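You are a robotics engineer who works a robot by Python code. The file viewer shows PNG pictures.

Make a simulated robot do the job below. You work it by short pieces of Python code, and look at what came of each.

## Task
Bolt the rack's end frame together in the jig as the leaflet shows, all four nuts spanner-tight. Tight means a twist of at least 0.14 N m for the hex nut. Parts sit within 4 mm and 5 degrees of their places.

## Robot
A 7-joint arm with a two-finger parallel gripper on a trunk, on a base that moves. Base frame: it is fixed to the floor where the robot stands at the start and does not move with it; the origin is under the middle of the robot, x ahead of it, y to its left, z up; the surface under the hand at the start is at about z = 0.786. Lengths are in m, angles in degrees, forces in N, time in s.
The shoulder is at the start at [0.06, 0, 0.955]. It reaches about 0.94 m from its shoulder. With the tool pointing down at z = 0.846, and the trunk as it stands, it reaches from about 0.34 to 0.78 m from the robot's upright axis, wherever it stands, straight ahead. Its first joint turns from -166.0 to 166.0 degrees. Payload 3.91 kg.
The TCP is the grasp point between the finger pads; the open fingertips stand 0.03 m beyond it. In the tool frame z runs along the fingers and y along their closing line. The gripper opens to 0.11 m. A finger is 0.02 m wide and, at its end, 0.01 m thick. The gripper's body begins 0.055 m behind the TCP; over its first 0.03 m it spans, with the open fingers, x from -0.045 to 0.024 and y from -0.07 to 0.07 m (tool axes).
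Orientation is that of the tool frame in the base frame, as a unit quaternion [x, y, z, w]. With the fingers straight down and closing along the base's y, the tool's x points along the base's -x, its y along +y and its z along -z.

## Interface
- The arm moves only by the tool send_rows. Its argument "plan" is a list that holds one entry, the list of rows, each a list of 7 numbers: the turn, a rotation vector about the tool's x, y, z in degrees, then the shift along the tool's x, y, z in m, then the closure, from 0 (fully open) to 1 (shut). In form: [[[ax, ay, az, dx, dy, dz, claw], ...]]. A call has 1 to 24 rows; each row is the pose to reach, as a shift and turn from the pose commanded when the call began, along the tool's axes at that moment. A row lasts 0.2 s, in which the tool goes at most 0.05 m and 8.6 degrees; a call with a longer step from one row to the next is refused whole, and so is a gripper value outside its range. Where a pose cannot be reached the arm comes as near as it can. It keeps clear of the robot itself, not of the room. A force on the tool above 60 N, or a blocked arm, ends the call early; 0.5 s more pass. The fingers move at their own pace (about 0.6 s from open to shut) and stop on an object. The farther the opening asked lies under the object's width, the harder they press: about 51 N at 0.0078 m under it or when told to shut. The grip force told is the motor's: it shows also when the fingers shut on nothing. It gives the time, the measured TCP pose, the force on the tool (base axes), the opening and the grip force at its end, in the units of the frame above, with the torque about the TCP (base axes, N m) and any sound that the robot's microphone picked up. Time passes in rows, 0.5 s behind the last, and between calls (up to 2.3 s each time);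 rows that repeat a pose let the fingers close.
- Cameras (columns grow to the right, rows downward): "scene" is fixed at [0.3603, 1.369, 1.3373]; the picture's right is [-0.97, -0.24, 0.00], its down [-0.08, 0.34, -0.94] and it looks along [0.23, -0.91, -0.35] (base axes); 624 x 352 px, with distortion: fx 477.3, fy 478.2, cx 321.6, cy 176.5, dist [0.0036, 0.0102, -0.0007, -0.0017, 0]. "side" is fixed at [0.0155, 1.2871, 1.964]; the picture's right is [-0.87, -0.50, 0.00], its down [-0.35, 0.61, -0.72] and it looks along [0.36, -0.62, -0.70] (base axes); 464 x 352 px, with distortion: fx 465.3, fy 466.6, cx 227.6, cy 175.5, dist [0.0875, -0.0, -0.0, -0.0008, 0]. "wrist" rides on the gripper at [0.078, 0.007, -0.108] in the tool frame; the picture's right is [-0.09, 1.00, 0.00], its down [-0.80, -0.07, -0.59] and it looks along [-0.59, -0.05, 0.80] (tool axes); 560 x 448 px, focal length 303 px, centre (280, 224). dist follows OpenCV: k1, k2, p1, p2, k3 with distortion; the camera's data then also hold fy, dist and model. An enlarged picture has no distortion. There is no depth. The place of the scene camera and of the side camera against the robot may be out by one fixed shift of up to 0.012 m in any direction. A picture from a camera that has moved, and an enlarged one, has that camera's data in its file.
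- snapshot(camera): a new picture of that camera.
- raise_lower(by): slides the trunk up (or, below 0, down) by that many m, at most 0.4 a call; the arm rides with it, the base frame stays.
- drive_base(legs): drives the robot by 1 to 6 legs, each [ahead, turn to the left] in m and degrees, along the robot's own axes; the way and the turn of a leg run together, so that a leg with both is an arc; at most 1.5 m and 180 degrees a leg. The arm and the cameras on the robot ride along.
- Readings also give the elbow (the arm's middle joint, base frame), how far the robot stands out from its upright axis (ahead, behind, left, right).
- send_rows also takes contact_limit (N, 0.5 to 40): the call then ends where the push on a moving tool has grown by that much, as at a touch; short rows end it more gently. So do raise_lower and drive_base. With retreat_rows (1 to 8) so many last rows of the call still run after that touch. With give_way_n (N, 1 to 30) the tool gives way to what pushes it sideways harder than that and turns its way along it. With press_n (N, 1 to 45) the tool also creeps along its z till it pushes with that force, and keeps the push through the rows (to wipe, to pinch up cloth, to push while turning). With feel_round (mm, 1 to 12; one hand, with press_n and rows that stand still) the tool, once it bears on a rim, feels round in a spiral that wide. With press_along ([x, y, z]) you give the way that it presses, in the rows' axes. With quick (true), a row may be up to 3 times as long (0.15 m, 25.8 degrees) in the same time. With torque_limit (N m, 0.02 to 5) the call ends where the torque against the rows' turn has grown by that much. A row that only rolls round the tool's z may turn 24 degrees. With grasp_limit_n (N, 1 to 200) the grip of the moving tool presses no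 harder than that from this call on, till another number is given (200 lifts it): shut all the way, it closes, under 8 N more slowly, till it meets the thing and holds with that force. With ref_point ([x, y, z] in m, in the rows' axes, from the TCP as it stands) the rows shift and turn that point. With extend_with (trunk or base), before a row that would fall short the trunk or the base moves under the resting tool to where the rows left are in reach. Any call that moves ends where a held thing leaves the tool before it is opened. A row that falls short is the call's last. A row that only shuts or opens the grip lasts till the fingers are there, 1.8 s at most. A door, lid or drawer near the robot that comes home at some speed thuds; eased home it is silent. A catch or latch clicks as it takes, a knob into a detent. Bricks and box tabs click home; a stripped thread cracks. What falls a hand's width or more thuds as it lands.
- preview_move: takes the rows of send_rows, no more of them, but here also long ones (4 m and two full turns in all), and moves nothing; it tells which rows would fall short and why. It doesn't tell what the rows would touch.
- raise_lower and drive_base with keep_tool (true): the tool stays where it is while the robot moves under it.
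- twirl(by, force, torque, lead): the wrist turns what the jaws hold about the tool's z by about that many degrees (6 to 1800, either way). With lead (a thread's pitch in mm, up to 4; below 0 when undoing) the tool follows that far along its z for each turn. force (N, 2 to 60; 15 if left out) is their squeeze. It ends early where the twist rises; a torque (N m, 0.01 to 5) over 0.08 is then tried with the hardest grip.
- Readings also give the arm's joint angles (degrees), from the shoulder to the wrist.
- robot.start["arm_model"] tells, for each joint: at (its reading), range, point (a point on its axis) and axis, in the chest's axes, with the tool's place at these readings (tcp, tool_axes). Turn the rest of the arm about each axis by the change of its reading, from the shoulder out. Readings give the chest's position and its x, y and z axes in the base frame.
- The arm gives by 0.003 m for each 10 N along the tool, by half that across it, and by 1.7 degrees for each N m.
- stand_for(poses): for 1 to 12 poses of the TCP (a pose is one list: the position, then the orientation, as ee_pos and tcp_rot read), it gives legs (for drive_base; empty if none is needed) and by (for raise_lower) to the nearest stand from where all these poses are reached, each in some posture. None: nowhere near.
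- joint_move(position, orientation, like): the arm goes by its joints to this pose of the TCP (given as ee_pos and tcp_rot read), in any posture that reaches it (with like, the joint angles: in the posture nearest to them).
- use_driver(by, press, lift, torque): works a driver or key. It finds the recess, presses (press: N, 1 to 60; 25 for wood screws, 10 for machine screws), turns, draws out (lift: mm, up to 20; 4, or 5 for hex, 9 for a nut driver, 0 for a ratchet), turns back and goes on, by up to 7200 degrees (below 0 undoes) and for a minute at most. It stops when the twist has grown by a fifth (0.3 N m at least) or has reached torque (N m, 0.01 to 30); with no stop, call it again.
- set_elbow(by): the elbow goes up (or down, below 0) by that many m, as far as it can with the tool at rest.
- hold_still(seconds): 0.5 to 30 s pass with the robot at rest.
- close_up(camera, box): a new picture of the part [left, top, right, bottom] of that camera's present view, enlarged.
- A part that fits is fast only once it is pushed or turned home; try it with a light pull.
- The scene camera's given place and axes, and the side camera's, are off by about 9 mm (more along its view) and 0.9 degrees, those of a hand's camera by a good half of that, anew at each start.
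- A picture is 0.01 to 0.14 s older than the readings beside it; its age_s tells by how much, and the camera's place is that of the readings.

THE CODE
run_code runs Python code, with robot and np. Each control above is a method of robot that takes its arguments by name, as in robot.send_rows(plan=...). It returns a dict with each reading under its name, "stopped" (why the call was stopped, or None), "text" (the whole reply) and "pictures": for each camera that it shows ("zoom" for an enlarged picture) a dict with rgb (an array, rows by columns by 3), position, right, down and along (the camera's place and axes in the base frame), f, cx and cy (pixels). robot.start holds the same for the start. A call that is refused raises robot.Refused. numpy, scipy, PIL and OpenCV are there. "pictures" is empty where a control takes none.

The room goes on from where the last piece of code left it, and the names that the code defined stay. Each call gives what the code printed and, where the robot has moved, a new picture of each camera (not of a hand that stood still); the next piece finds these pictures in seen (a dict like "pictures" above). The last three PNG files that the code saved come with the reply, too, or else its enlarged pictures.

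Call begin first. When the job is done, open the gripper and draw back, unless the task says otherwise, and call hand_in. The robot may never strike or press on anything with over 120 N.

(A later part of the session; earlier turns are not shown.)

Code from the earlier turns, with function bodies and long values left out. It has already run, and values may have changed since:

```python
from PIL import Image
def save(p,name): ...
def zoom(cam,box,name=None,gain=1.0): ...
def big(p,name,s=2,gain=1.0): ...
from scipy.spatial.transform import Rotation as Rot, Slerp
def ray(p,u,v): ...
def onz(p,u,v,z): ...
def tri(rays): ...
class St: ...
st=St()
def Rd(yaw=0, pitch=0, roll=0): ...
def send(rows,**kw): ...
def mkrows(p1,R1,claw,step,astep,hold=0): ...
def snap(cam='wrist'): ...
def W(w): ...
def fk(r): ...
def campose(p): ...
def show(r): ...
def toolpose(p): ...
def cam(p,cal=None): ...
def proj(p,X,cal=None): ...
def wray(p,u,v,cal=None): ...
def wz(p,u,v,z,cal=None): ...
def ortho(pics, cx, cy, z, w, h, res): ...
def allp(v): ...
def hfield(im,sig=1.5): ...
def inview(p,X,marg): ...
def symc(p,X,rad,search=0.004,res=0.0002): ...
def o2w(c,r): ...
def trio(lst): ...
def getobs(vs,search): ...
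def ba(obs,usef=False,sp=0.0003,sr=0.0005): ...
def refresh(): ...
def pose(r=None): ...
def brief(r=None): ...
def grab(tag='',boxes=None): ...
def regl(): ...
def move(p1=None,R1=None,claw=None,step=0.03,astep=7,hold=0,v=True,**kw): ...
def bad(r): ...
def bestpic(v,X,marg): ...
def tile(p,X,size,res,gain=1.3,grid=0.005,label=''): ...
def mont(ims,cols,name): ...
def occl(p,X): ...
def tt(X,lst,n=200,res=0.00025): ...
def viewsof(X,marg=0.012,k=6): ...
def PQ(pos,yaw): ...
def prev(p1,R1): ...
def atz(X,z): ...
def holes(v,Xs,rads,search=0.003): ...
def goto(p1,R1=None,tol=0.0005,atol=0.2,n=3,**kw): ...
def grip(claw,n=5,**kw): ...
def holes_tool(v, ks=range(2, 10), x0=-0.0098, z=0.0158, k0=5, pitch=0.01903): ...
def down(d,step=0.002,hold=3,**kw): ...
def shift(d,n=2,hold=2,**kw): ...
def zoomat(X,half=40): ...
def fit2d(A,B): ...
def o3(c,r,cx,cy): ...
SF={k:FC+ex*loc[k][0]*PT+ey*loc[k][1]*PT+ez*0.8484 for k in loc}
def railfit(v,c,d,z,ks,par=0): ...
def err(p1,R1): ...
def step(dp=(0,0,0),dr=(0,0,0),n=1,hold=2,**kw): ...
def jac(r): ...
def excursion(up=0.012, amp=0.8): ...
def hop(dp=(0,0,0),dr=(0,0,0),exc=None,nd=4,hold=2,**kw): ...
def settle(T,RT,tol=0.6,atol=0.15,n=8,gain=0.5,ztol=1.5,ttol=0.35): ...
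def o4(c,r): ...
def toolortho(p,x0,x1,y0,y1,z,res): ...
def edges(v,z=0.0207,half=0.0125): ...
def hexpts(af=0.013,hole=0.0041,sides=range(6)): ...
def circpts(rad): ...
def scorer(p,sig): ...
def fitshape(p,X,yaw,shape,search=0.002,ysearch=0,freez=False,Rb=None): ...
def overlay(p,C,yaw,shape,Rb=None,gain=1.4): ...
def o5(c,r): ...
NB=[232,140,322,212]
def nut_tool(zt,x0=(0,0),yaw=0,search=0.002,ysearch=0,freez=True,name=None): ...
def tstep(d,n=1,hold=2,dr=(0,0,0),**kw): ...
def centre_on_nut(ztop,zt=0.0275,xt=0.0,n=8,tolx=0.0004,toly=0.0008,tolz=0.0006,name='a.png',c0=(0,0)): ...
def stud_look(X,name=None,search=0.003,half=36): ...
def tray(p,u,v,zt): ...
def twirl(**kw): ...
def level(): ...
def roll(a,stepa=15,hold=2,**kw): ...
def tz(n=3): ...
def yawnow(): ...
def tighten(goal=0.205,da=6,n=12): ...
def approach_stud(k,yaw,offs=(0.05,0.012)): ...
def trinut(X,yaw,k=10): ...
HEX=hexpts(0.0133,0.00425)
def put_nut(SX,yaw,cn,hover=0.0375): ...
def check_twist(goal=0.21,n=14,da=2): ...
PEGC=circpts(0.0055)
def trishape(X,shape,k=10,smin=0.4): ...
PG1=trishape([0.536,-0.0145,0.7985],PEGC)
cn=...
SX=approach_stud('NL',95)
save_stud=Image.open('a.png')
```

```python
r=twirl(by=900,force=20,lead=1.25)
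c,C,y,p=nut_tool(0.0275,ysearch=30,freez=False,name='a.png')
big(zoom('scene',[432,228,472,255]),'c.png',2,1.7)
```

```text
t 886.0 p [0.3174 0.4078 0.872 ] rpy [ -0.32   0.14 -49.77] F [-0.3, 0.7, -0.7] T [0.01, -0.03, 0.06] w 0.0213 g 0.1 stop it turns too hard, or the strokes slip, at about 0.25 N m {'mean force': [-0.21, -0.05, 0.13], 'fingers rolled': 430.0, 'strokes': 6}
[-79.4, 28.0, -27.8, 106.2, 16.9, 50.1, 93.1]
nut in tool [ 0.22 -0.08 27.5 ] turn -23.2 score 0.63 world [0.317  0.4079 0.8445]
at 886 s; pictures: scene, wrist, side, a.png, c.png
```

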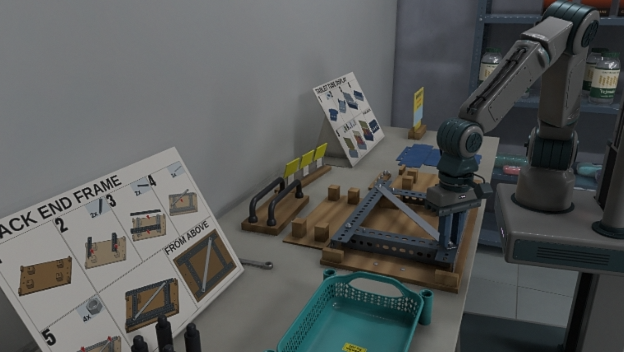

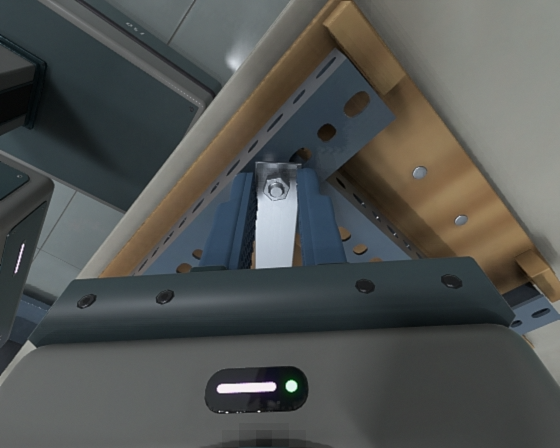

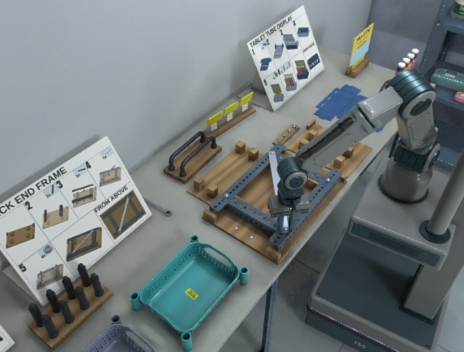

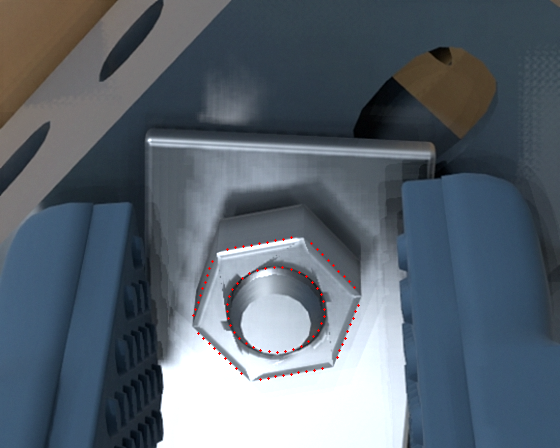

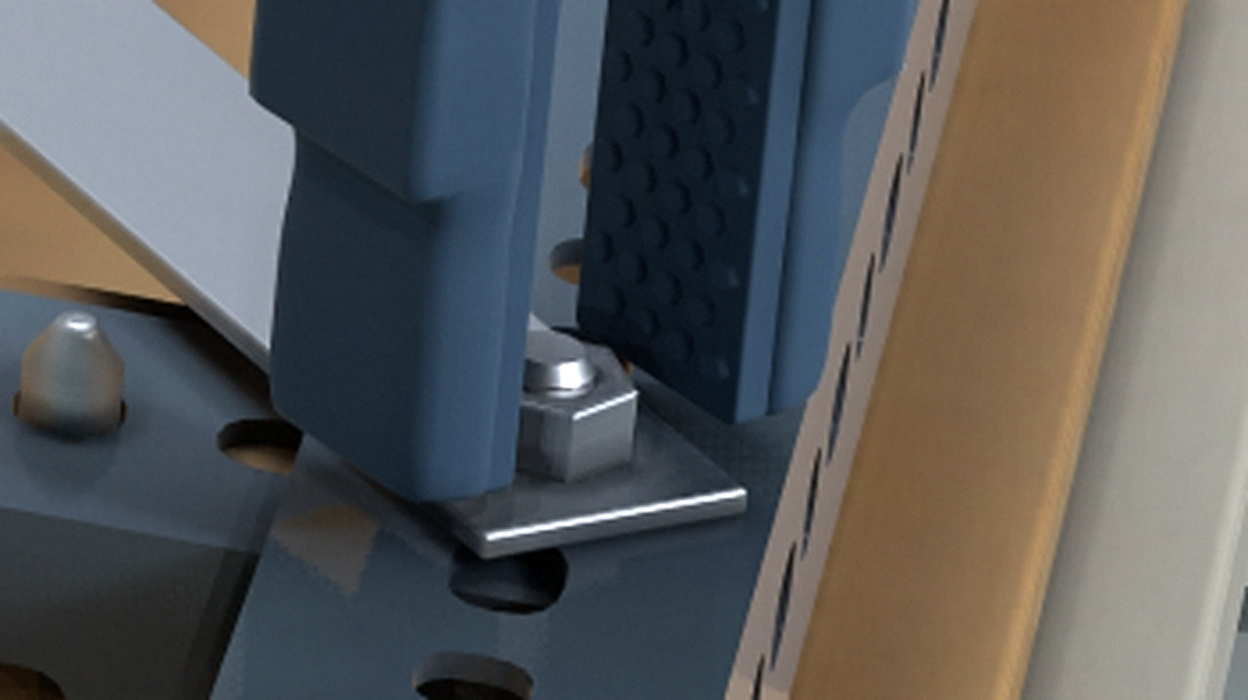

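```python
grip(W(0.025),2)
roll(-y-60); 
c,C,y,p=nut_tool(0.0275,ysearch=12,freez=False,name='a.png'); brief()
if abs(y)<3 and np.hypot(c[0],c[1])<0.0012:
    check_twist(goal=0.235,n=25,da=2)
    c,C,y,p=nut_tool(0.0275,ysearch=12,freez=False,name='b.png')
```

```text
t 886.5 p [0.3179 0.408  0.8728] rpy [ -0.31   0.18 -49.7 ] F [0.2, 0.7, -0.2] T [-0.01, -0.02, -0.04] w 0.0253 g 0.0 stop None {'mean force': [0.2, -0.01, 0.04]}
nut in tool [ 0.35  0.13 27.5 ] turn -0.1 score 0.53 world [0.3177 0.4086 0.8451]
t 887.6 p [0.3182 0.4085 0.8726] rpy [ -0.21   0.19 -12.78] F [0.0, 0.0, -0.5] T [0.02, -0.02, -0.01] w 0.0253 g 0.0 stop None {'mean force': [-0.22, 0.04, 0.29]}
t 889.0 p [0.3182 0.4085 0.8723] rpy [ -0.22   0.21 -12.87] F [-1.2, -1.3, 0.1] T [0.0, 0.04, -0.01] w 0.0123 g 51.4 stop None {'mean force': [-0.13, -0.28, 0.17]}
0 1.7 0.3 0.22 [-0.75 -0.54  0.45] 0.0123 None {}
nut in tool [-0.19 -0.86 27.5 ] turn -0.0 score 0.4 world [0.3177 0.407  0.8449]
at 890 s; pictures: scene, wrist, side, a.png, b.png
```

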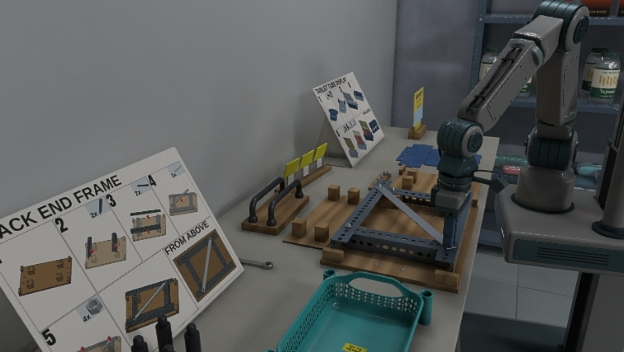

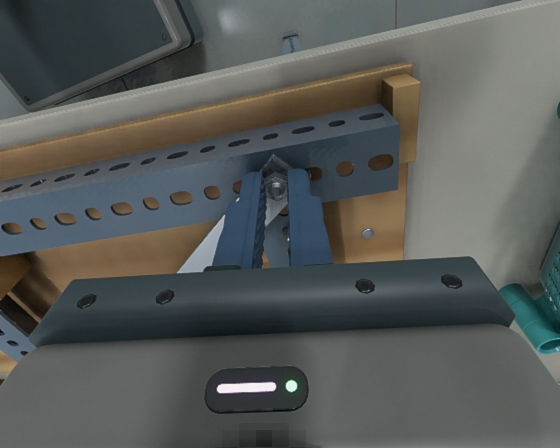

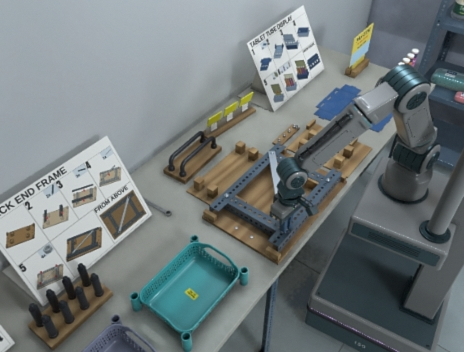

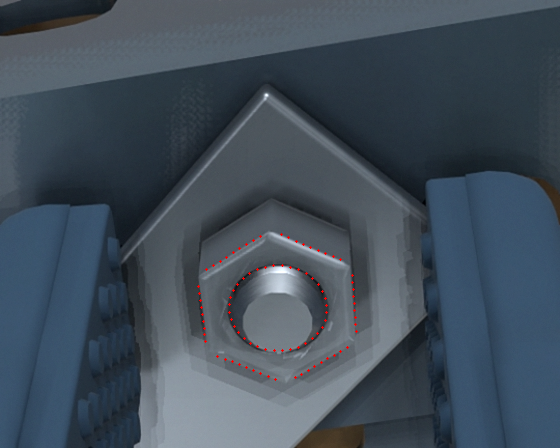

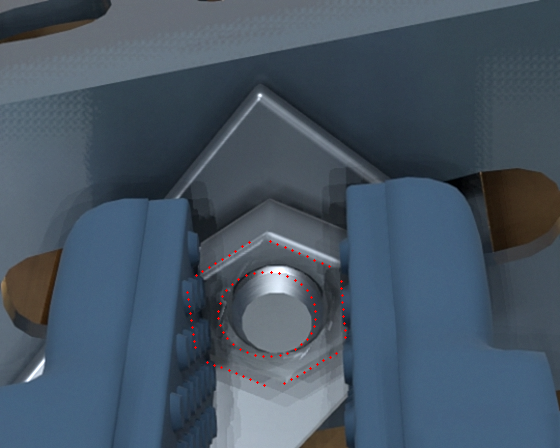

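```python
grip(W(0.025),3)
tstep([0,0,-0.06],n=5,hold=1); brief()
big(zoom('scene',[432,228,472,255]),'c.png',1,1.7)
NBg=np.array([0.507,-0.123,0.797])
move([0.45,0.15,0.95],Rd(0),step=0.03,claw=W(0.05))
nb=[]
for yaw,off in [(25,0.0),(25,0.045),(-35,0.0),(85,0.0)]:
    RT=Rd(yaw); pos=NBg-RT.apply([off,0,0])
    move(atz(pos,0.90),RT); r=move(atz(pos,0.865),RT,hold=3,step=0.01)
    v=grab('nutB'); v['z']=[zoomat(NBg,36)]; nb.append(v)
mont([np.clip(v['z'][0]['rgb']*1.3,0,255).astype(np.uint8) for v in nb],2,'a.png')
```

```text
t 891.1 p [0.3171 0.4076 0.8719] rpy [ -0.3    0.21 -15.09] F [0.4, -0.8, -0.6] T [-0.04, -0.03, -0.02] w 0.0251 g 0.0 stop None {'mean force': [-0.14, -0.23, 0.01]}
t 892.5 p [0.3178 0.4064 0.932 ] rpy [ -0.24   0.18 -15.09] F [0.2, -0.1, 0.0] T [-0.02, -0.02, 0.01] w 0.0251 g 0.0 stop None 
t 895.0 p [0.4519 0.1515 0.9512] rpy [ 0.19  0.41 -0.11] F [-0.8, -0.2, 0.6] T [0.01, 0.01, 0.0] w 0.0498 g 0.0 stop None 
t 897.4 p [ 0.5071 -0.1233  0.8997] rpy [ 0.08 -0.05 24.98] F [-0.1, 0.0, -0.2] T [-0.01, 0.0, 0.05] w 0.0498 g 0.0 stop None 
t 898.9 p [ 0.5076 -0.1222  0.8643] rpy [ 0.05 -0.07 24.84] F [0.0, -0.1, 0.3] T [-0.01, -0.02, 0.03] w 0.0498 g 0.0 stop None {'mean force': [-0.03, -0.09, -0.5]}
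t 899.8 p [ 0.5473 -0.1038  0.9015] rpy [-0.39  0.12 25.3 ] F [-0.2, 0.1, -0.8] T [0.02, -0.01, 0.01] w 0.0498 g 0.0 stop None 
t 901.3 p [ 0.5464 -0.1039  0.8638] rpy [ 0.11 -0.05 25.32] F [-0.8, -0.8, -0.1] T [-0.01, 0.02, 0.0] w 0.0498 g 0.1 stop None {'mean force': [-0.09, 0.16, -0.3]}
t 903.6 p [ 0.5078 -0.1237  0.9001] rpy [ -0.04  -0.14 -35.29] F [-0.4, -0.5, -1.0] T [-0.01, 0.0, 0.04] w 0.0498 g 0.1 stop None 
t 905.0 p [ 0.5064 -0.1225  0.8645] rpy [ -0.01  -0.05 -35.06] F [0.1, -0.5, 0.6] T [0.01, 0.04, -0.01] w 0.0498 g 0.1 stop None {'mean force': [0.56, 0.11, -0.46]}
t 909.0 p [ 0.5086 -0.1209  0.9012] rpy [ 0.1  -0.02 85.08] F [-0.5, 0.2, 0.1] T [-0.01, 0.03, -0.01] w 0.0498 g 0.1 stop None 
t 910.5 p [ 0.5065 -0.1244  0.8645] rpy [ 0.11 -0.1  84.97] F [-0.4, 0.1, -0.4] T [-0.01, -0.02, -0.01] w 0.0498 g 0.0 stop None {'mean force': [0.09, -0.11, -0.18]}
at 911 s; pictures: scene, wrist, side, c.png, a.png
```

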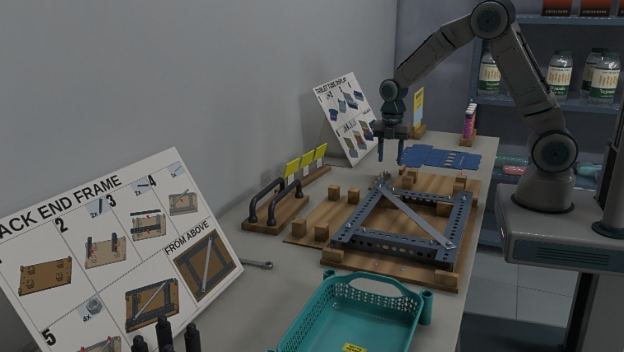

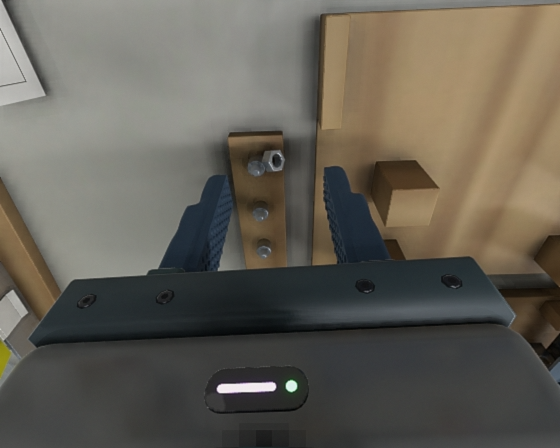

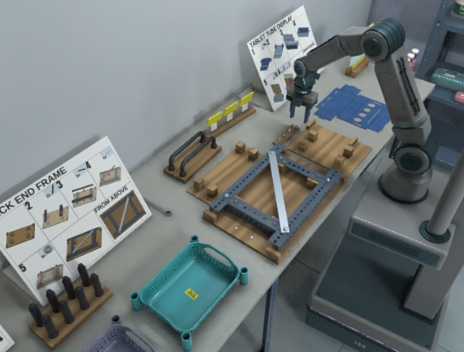

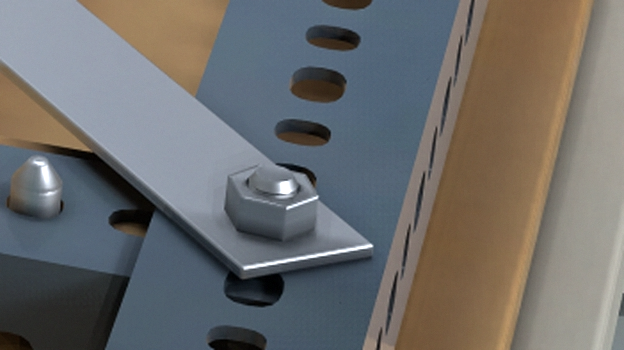

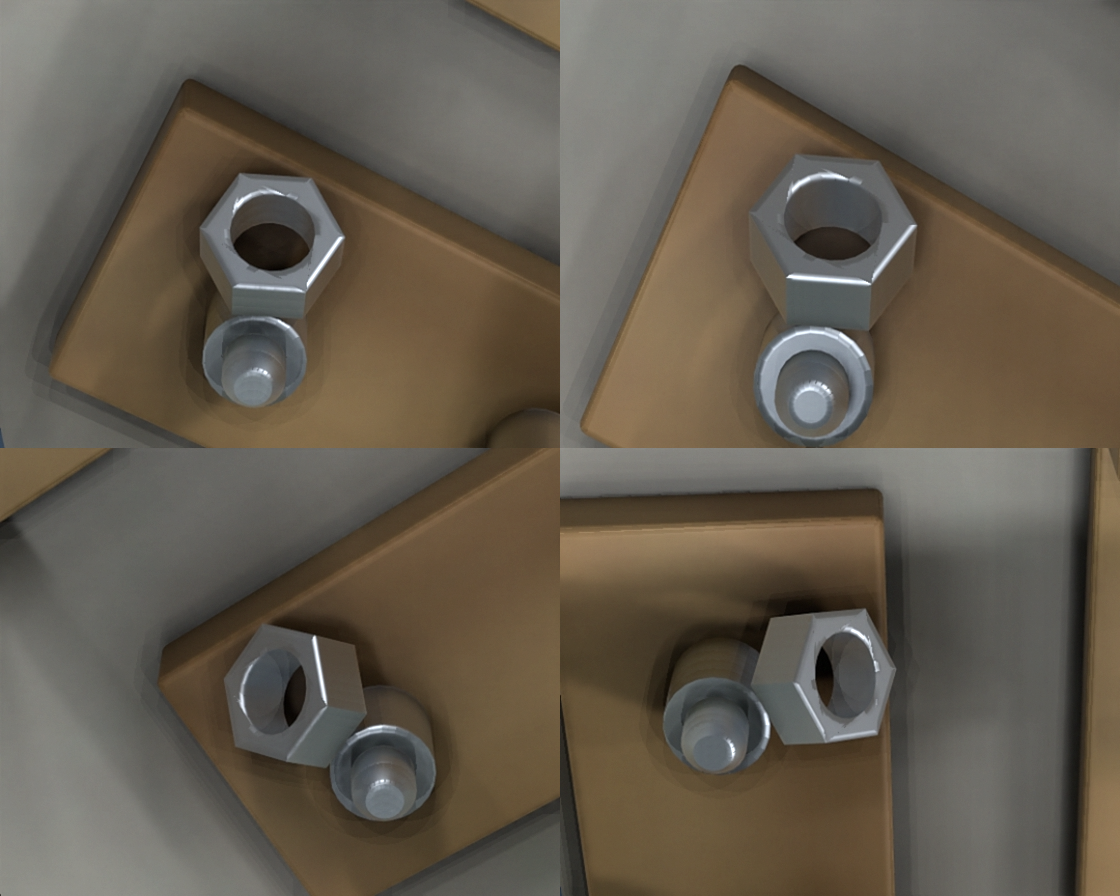

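```python
VX=[[(240,174),(312,178),(345,237),(305,290),(233,287),(200,228)],
    [(235,155),(320,161),(357,225),(311,282),(227,277),(190,212)],
    [(224,232),(262,177),(315,188),(327,257),(290,314),(235,297)],
    [(335,222),(318,287),(268,294),(239,236),(254,167),(305,161)]]
VV=[]
for j in range(6):
    X,e=tri([wray(v['z'][0],*VX[i][j]) for i,v in enumerate(nb)]); VV.append(X); print(X,np.round(np.array(e)*1000,1))
VV=np.array(VV); FCn=VV.mean(0); n=np.linalg.svd(VV-FCn)[2][2]; n*=np.sign(n[2])
ax=VV[2]-VV[5]; print('face centre',FCn,'normal',n,'tilt',np.degrees(np.arccos(n[2])),'az',np.degrees(np.arctan2(n[1],n[0])),'corner axis',ax,np.linalg.norm(ax),np.degrees(np.arctan2(ax[1],ax[0])))
CB=FCn-n*0.0034; print('centre',CB)
PG4=trishape([0.5215,-0.1195,0.7988],PEGC); d=PG4-CB; print(d,np.degrees(np.arctan2(d[1],d[0])))
```

```text
[ 0.5011 -0.128   0.8029] [2.4 1.2 1.6 2.1]
[ 0.5009 -0.121   0.8005] [2.5 1.5 1.4 4.4]
[ 0.5063 -0.1171  0.7969] [0.5 2.1 1.4 3.8]
[ 0.5117 -0.1207  0.7967] [2.  2.1 1.2 2.2]
[ 0.5118 -0.1281  0.7997] [2.3 1.5 1.5 4.5]
[ 0.5062 -0.1315  0.8027] [1.4 0.9 1.6 3.1]
face centre [ 0.5064 -0.1244  0.7999] normal [0.2919 0.3506 0.8899] tilt 27.139258864061855 az 50.22115143627291 corner axis [ 0.0001  0.0145 -0.0058] 0.015589688425706358 89.48184883396263
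centre [ 0.5054 -0.1256  0.7969]
[ 0.5209 -0.1213  0.7995] [0.3 0.1 0.7 0.3 0.6 0.6 0.3 0.4] [(73, 0.57), (72, 0.6), (70, 0.59), (65, 0.57), (66, 0.58), (67, 0.57), (64, 0.59), (68, 0.65)]
[0.0155 0.0042 0.0026] 15.225292757668582
at 911 s; pictures: none, as the robot has not moved
```

```python
VX[3]=[(305,161),(335,222),(318,287),(268,294),(239,236),(254,167)]
VV=[]
for j in range(6):
    X,e=tri([wray(v['z'][0],*VX[i][j]) for i,v in enumerate(nb)]); VV.append(X); print(X,np.round(np.array(e)*1000,1))
VV=np.array(VV); FCn=VV.mean(0); n=np.linalg.svd(VV-FCn)[2][2]; n*=np.sign(n[2])
ax=VV[2]-VV[5]; print('face centre',FCn,'normal',n,'tilt',np.degrees(np.arccos(n[2])),'az',np.degrees(np.arctan2(n[1],n[0])),'corner axis',ax,np.linalg.norm(ax),np.degrees(np.arctan2(ax[1],ax[0])))
CB=FCn-n*0.0034; print('centre',CB); d=PG4-CB; print(d,np.degrees(np.arctan2(d[1],d[0])))
```

```text
[ 0.5036 -0.1292  0.7946] [0.5 0.6 0.1 0.2]
[ 0.5015 -0.122   0.7946] [0.5 0.7 0.1 0.3]
[ 0.5043 -0.1173  0.7995] [0.6 0.6 0.2 0.2]
[ 0.5091 -0.1198  0.8044] [0.6 0.6 0.2 0.2]
[ 0.5111 -0.1268  0.8048] [0.6 0.5 0.5 0.2]
[ 0.5084 -0.1315  0.7995] [0.6 0.6 0.2 0.2]
face centre [ 0.5063 -0.1244  0.7996] normal [-0.7556 -0.2134  0.6193] tilt 51.73167409295435 az -164.22943773820876 corner axis [-0.0041  0.0143  0.    ] 0.014847529210620844 106.17500143293091
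centre [ 0.5089 -0.1237  0.7975]
[0.012  0.0024 0.002 ] 11.106385383451245
at 911 s; pictures: none, as the robot has not moved
```

```python
RB=Rd(16,-28)
Rn=Rot.from_matrix(np.array([ax/np.linalg.norm(ax),np.cross(n,ax/np.linalg.norm(ax)),n]).T)
def nutB_tool(Fc,Rn,name=None,search=0.003):
    refresh(); p=zoomat(Fc,36); C,y,s=fitshape(p,Fc,0,HEX,search,0,False,Rn); pt,Rt=toolpose(p)
    # keep the known height: slide along the view ray
    o=cam(p)[0]; C2=o+(C-o)*(Fc[2]-o[2])/(C[2]-o[2]); c=Rt.inv().apply(C2-Rn.apply([0,0,0.0034])-pt)
    print('centre in tool',(c*1000).round(2),round(y,1),round(s,2),C2)
    if name: Image.fromarray(overlay(p,C,y,HEX,Rn)).save(name)
    return c
GB=np.array([0.002,0,0.0283])
move(atz(CB,0.90),Rd(16),claw=W(0.024))
print(prev(CB-RB.apply(GB),RB))
move(CB-RB.apply(GB+[0,0,0.05]),RB,step=0.01,astep=5,hold=1)
move(CB-RB.apply(GB+[0,0,0.016]),RB,step=0.005,hold=3,contact_limit=3); print(st.r['joint angles'])
c=nutB_tool(FCn,Rn,'a.png')
big(zoom('scene',[365,160,415,195]),'c.png',2,1.7)
```

```text
t 913.0 p [ 0.5088 -0.1255  0.8999] rpy [-0.14 -0.2  16.06] F [0.6, 0.4, 0.5] T [0.0, -0.01, 0.04] w 0.0236 g 0.1 stop None 
every row is in reach
t 914.8 p [ 0.474  -0.1318  0.8684] rpy [ -0.1  -27.89  15.95] F [0.8, 0.3, 0.1] T [0.02, -0.01, 0.0] w 0.0236 g 0.1 stop None 
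t 917.2 p [ 0.4917 -0.129   0.8368] rpy [  0.13 -27.9   15.79] F [-0.1, 1.0, 0.6] T [-0.02, 0.02, 0.03] w 0.0236 g 0.0 stop None {'mean force': [-0.11, -0.07, 0.16]}
[14.3, 20.1, -11.5, 130.1, 70.9, 22.9, -105.4]
centre in tool [ 3.09  0.02 42.85] -0.8 0.6 [ 0.5058 -0.1249  0.7996]
at 917 s; pictures: scene, wrist, side, a.png, c.png
```

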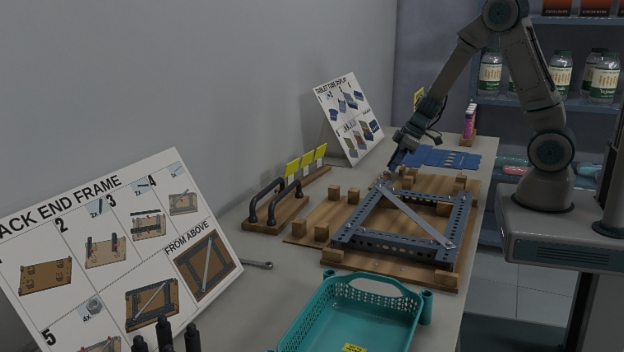

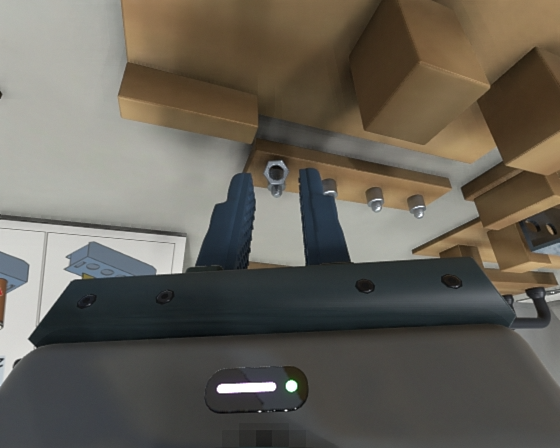

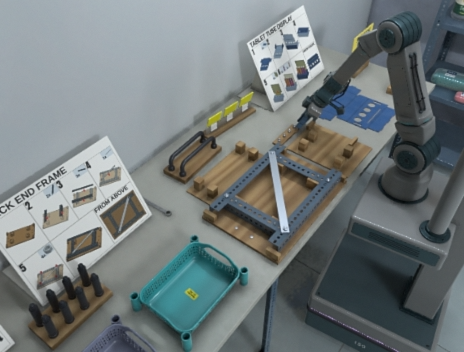

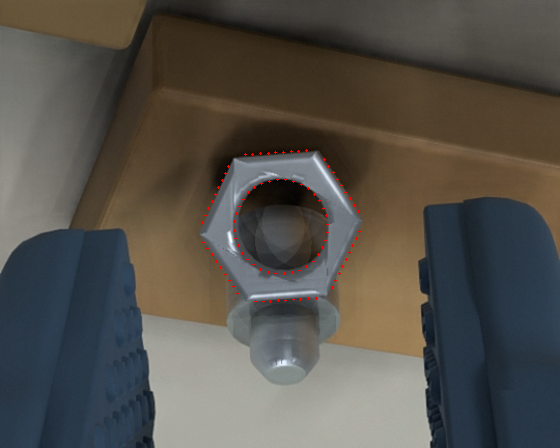

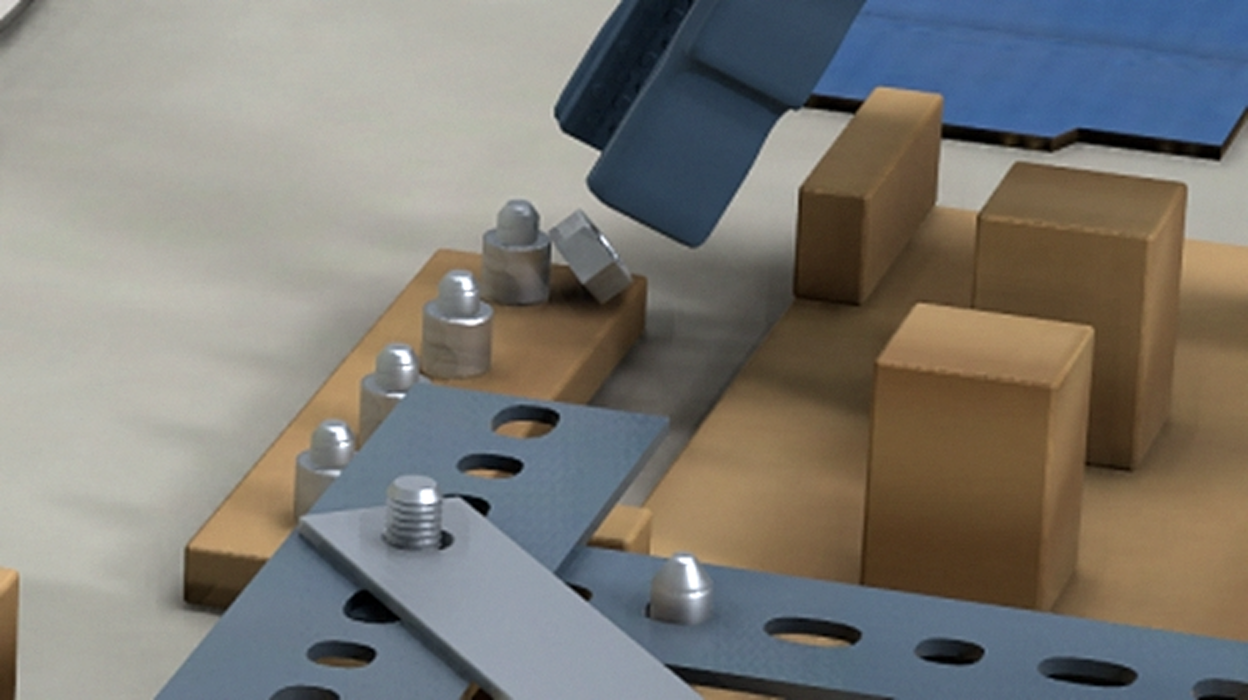

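```python
GB=np.array([0.002,0,0.028])
Tg=CB-RB.apply(GB)
r=move(Tg,RB,step=0.002,hold=2,contact_limit=3)
if not bad(r): settle(Tg,RB,tol=0.7,atol=1,ztol=0.6,ttol=1,n=6)
c=nutB_tool(FCn,Rn,'a.png')
big(zoom('scene',[365,165,410,195]),'c.png',2,1.7)
big(zoom('side',[275,112,315,144]),'b.png',2,1.3)
```

```text
t 919.4 p [ 0.498  -0.1264  0.8232] rpy [  0.08 -27.94  15.97] F [0.4, -0.9, -0.1] T [0.0, 0.01, -0.01] w 0.0236 g 0.1 stop None {'mean force': [-0.77, -0.07, -0.2]}
settled 0 [0.01 0.45 0.05 0.05 0.07 0.  ]
centre in tool [ 3.38  0.12 27.31] -0.2 0.55 [ 0.5048 -0.1243  0.7996]
at 919 s; pictures: scene, wrist, side, a.png, c.png, b.png
```

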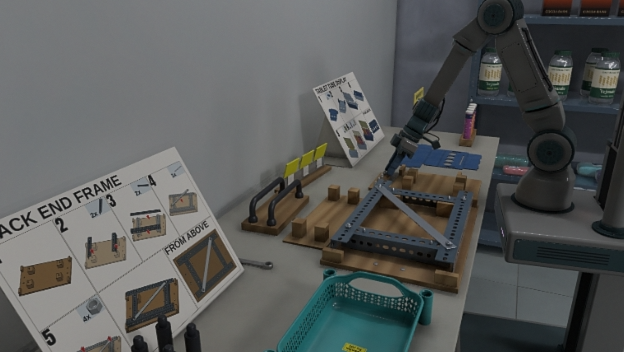

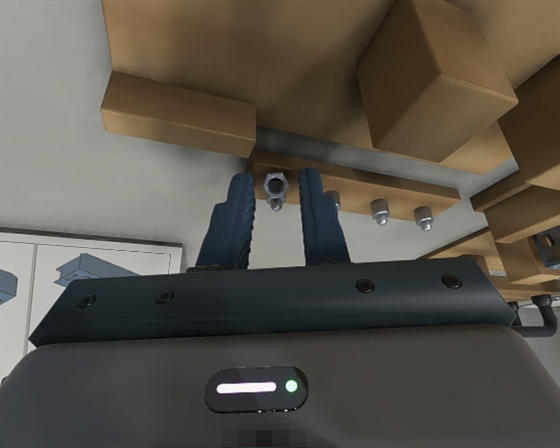

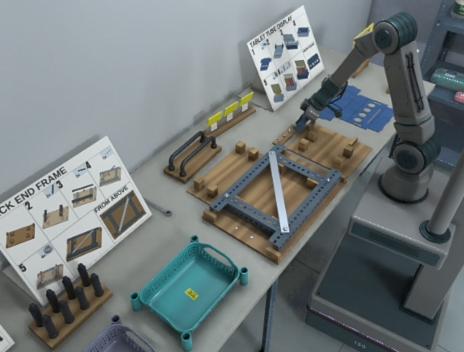

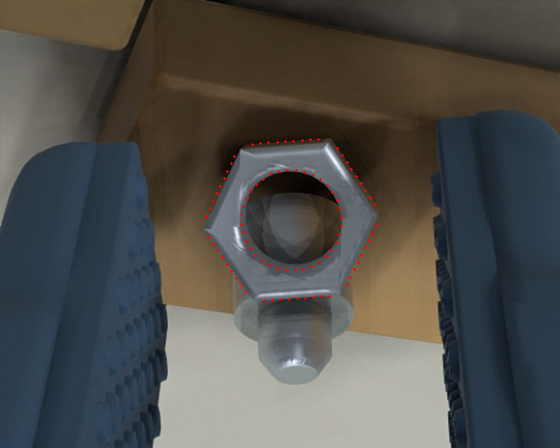

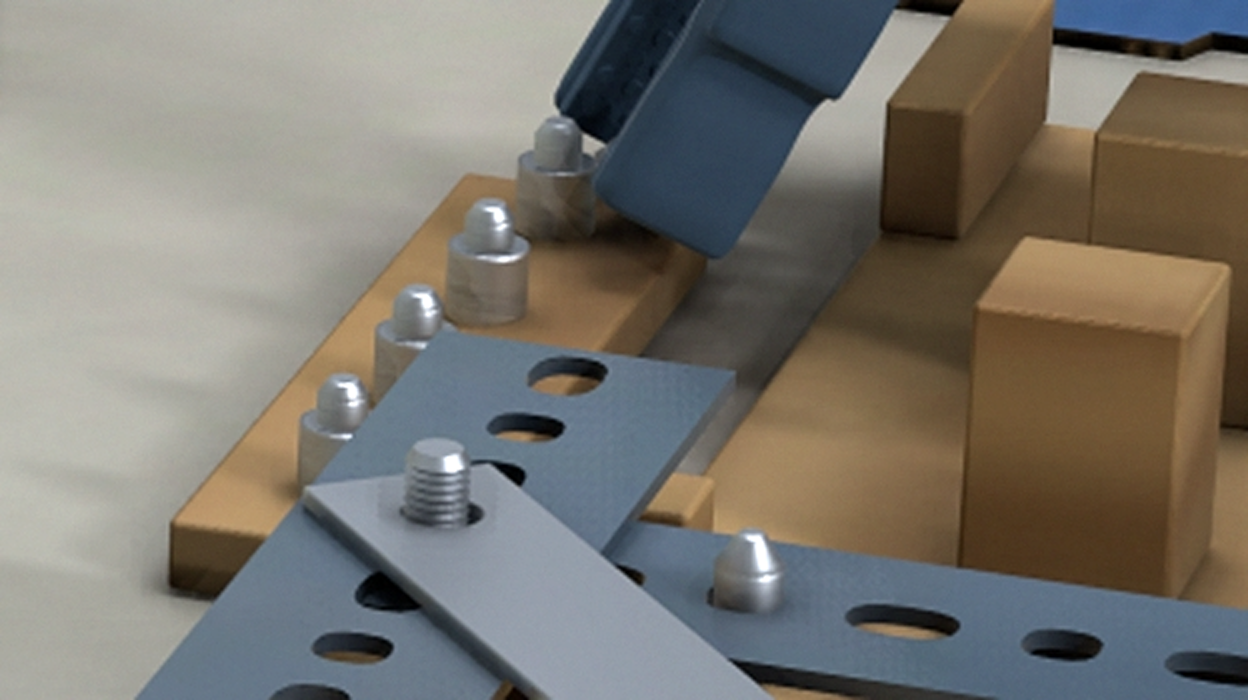

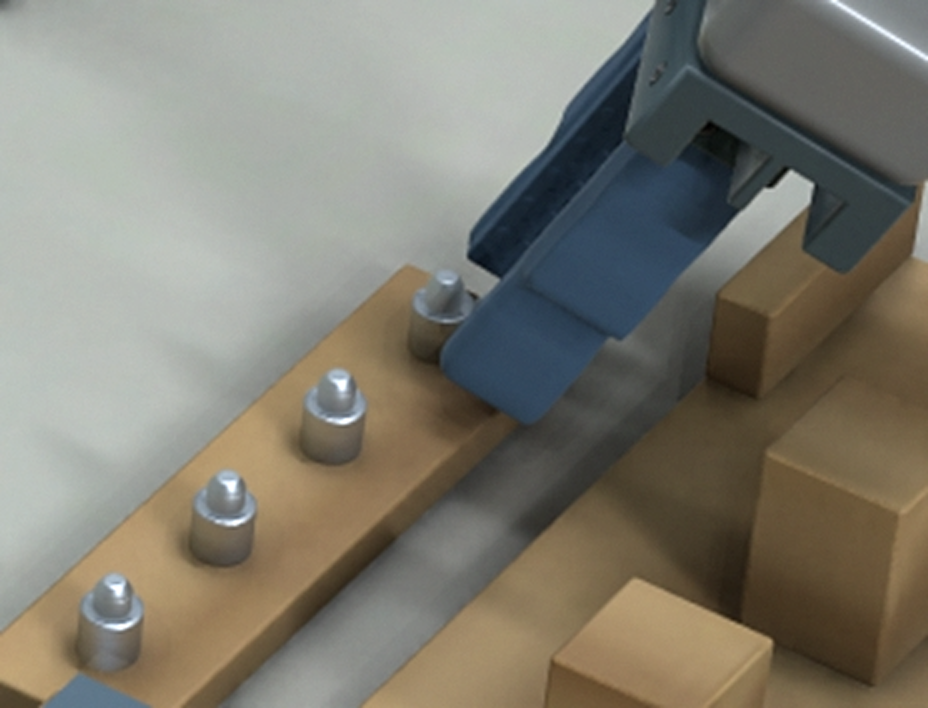

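```python
r=grip(1.0,10,grasp_limit_n=10)
c=nutB_tool(FCn,Rn,'a.png')
if 0.012<r['gripper_width']<0.0165:
    pB,RBm=pose()
    shift(np.array([-0.002,-0.0006,0.008]),n=5,hold=1)
    shift(np.array([0,0,0.03]),n=6,hold=2)
    save(zoom('wrist',NB),'b.png')
    big(zoom('scene',[365,155,410,185]),'c.png',2,1.7)
```

```text
t 922.2 p [ 0.4984 -0.1269  0.8246] rpy [ -0.08 -28.35  16.44] F [-0.6, -0.2, 0.6] T [-0.03, -0.02, -0.05] w 0.0143 g 11.1 stop None {'mean force': [-0.13, -0.04, 0.01]}
centre in tool [ 2.26  0.19 29.56] -0.5 0.57 [ 0.5074 -0.1241  0.7996]
t 923.5 p [ 0.4948 -0.1272  0.8301] rpy [ -0.09 -28.26  16.41] F [-0.2, 0.2, 0.3] T [0.01, 0.02, 0.0] w 0.0143 g 11.4 stop None 
t 925.2 p [ 0.4963 -0.1274  0.8632] rpy [ -0.16 -28.31  16.43] F [0.2, 0.4, 1.0] T [0.01, -0.01, 0.02] w 0.0144 g 11.2 stop None {'mean force': [-0.18, 0.08, 0.47]}
at 925 s; pictures: scene, wrist, side, a.png, b.png, c.png
```

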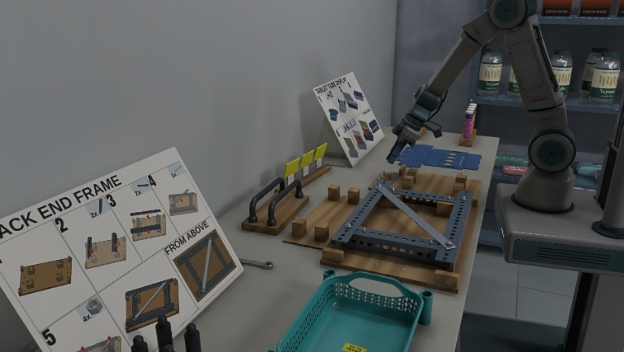

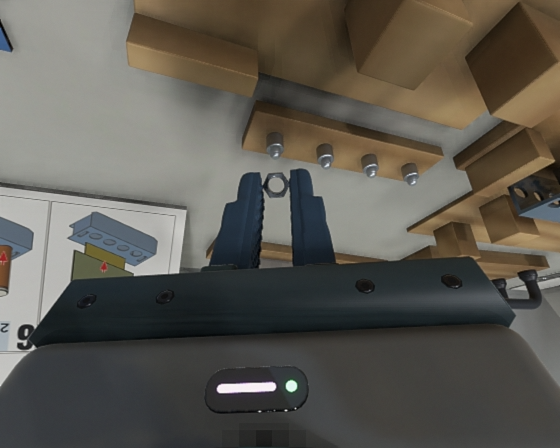

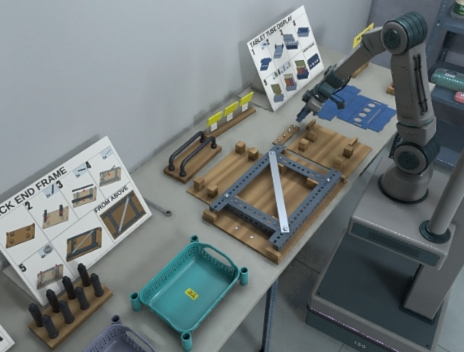

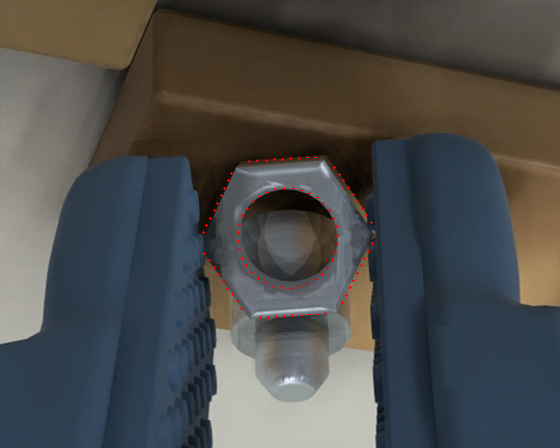

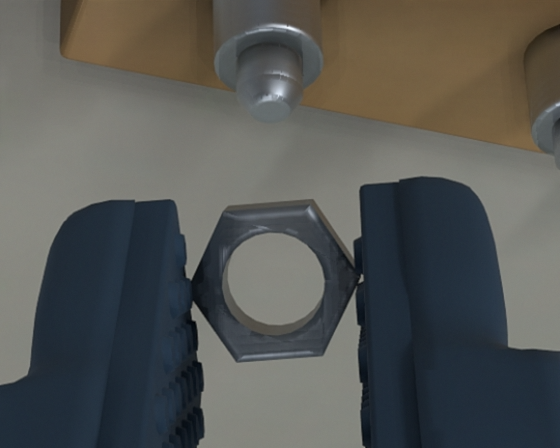

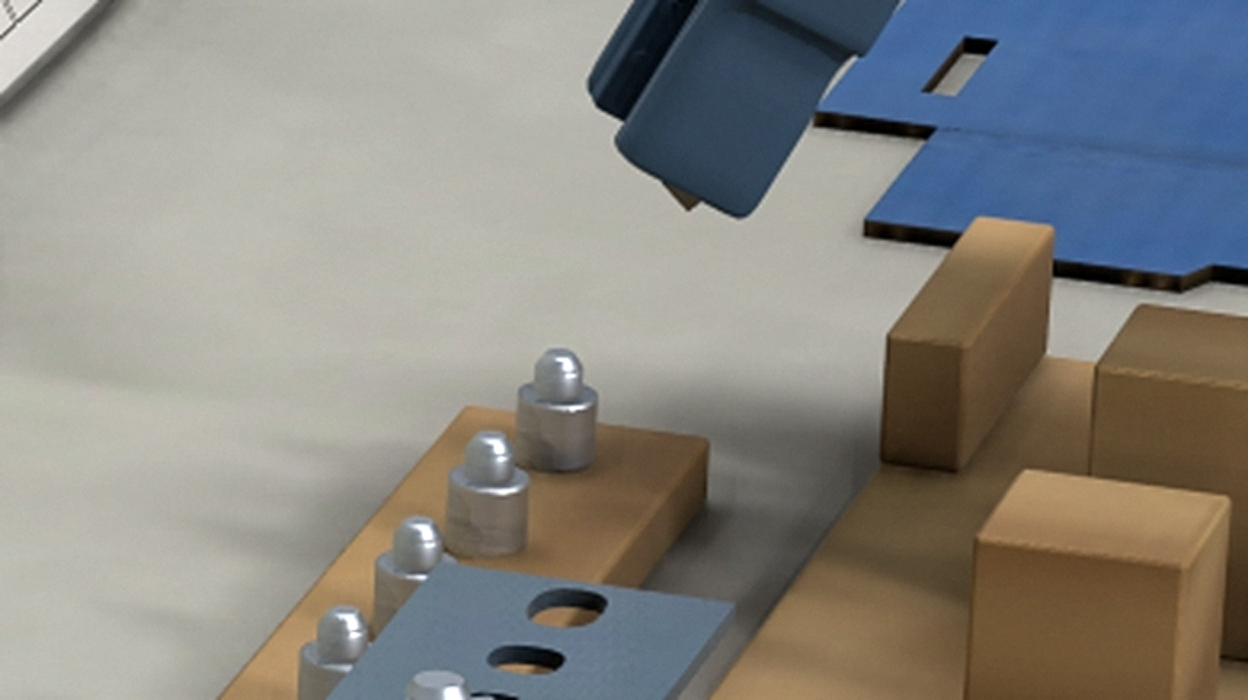

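```python
nT=RBm.inv().apply(n); cT=np.array([0.0024,0.0001,0.029]); print(nT,np.degrees(np.arctan2(nT[0],-nT[2])))
PG3=PG1+(PG4-PG1)*2/3
RP=Rd(5,23.5); print(RP.apply(nT))
move(atz(PG3,0.85)-Rd(10,0).apply(cT),Rd(10,0),step=0.008,astep=4)
move(atz(PG3,0.84)-RP.apply(cT),RP,step=0.008,astep=4,hold=1)
r=move(atz(PG3,0.813)-RP.apply(cT),RP,step=0.004,hold=3,contact_limit=3); print(r['joint angles'])
p=zoom('wrist',NB); big(p,'a.png',1,1.4)
big(zoom('scene',[360,160,405,190]),'c.png',2,1.7)
print(proj(p,atz(PG3,0.8045)),proj(p,pose()[0]+pose()[1].apply(cT)))
```

```text
[ 0.3967  0.0079 -0.9179] 23.374995796009763
[0.0015 0.0081 1.    ]
t 927.3 p [ 0.5281 -0.0852  0.8768] rpy [-0.    0.01  9.97] F [0.0, 0.4, -0.2] T [0.04, -0.02, 0.01] w 0.0144 g 10.7 stop None 
t 929.1 p [ 0.5389 -0.0842  0.8659] rpy [ 0.26 23.87  5.03] F [-0.7, -0.1, 0.1] T [0.01, -0.04, 0.0] w 0.0144 g 11.1 stop None 
t 931.2 p [ 0.5399 -0.0853  0.8383] rpy [-0.33 23.27  4.98] F [0.6, 0.1, -0.1] T [0.03, 0.01, 0.04] w 0.0143 g 11.0 stop None {'mean force': [0.05, -0.16, 0.0]}
[-15.1, 44.7, -34.6, 90.1, 15.8, 74.4, -28.1]
[[289.459  265.2247]] [[275.3603 279.3035]]
at 931 s; pictures: scene, wrist, side, a.png, c.png
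```

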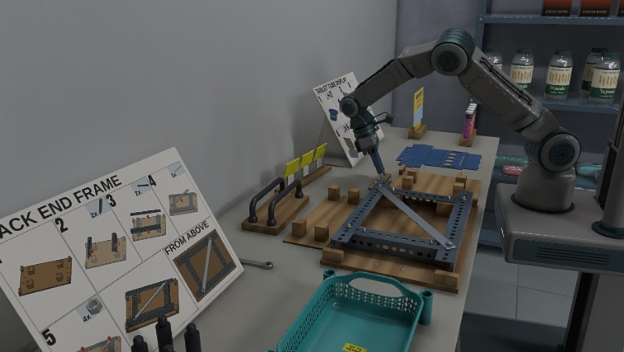

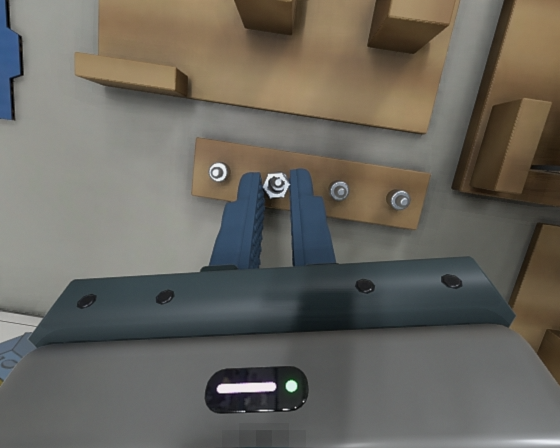

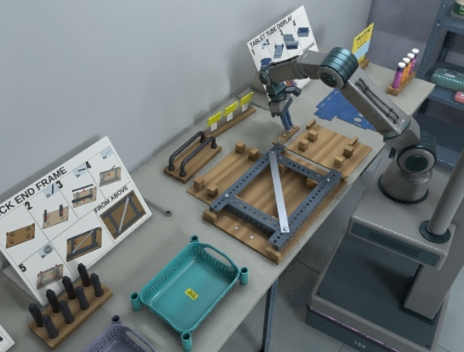

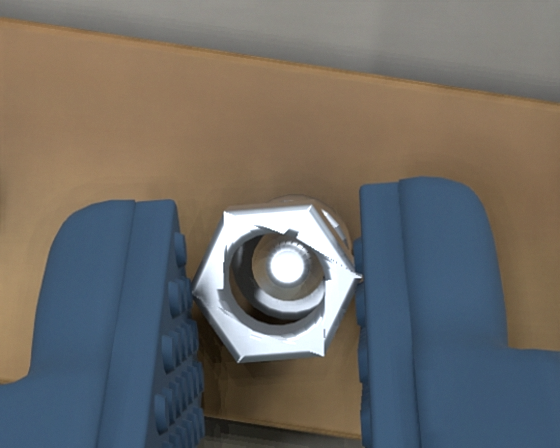

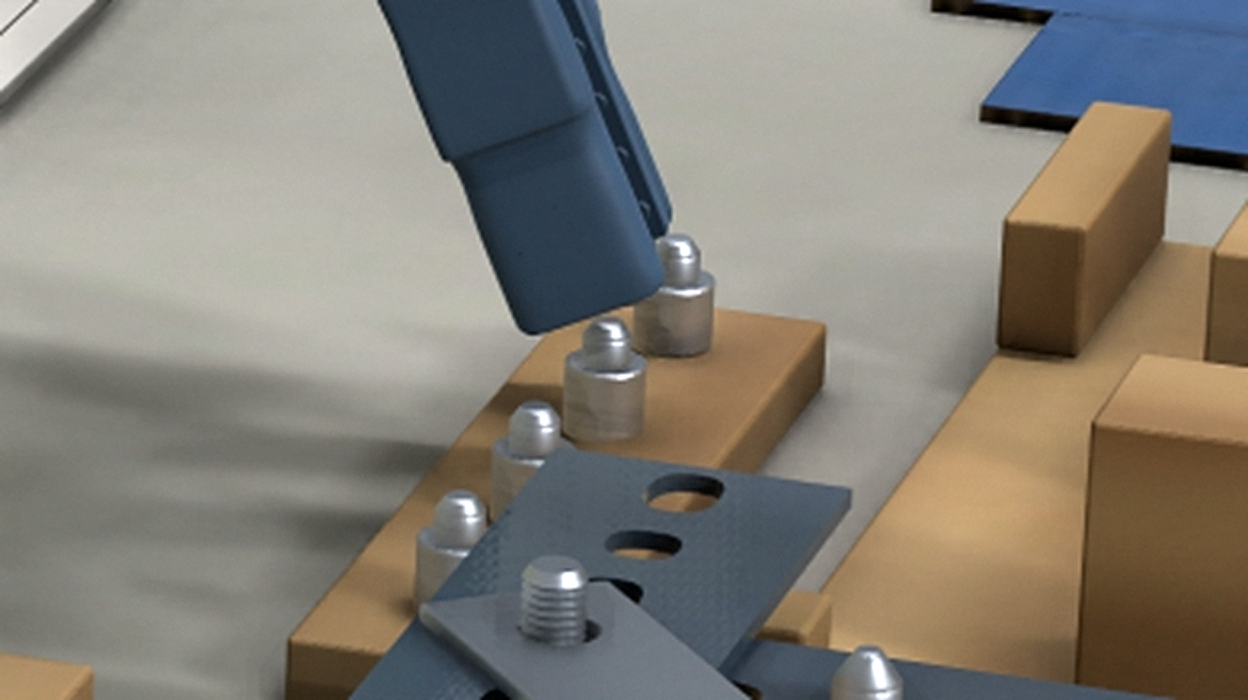

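```python
T=atz(PG3,0.8105)-RP.apply(cT)
settle(T,RP,tol=0.6,atol=2,ztol=1.2,ttol=1,n=8)
r=down(err(T,RP)[2]/1000+0.0075,step=0.0007,contact_limit=2.5); print(err(T,RP).round(2))
p=zoom('wrist',NB); big(p,'a.png',1,1.4)
big(zoom('scene',[360,160,405,190]),'c.png',2,1.7)
```

```text
settled 7 [-0.04  0.17  0.41  0.03 -0.08  0.01]
t 939.2 p [ 0.5393 -0.0859  0.8287] rpy [-0.01 23.39  5.05] F [0.1, 0.1, 0.6] T [0.02, 0.02, 0.01] w 0.0143 g 10.6 stop stopped in row 11: the force on the tool changed by as much as was asked; the commanded pose now lies on the row's line, as far along as the tool got 
[-0.27 -1.38 -7.48 -0.   -0.11  0.05]
at 939 s; pictures: scene, wrist, side, a.png, c.png
```

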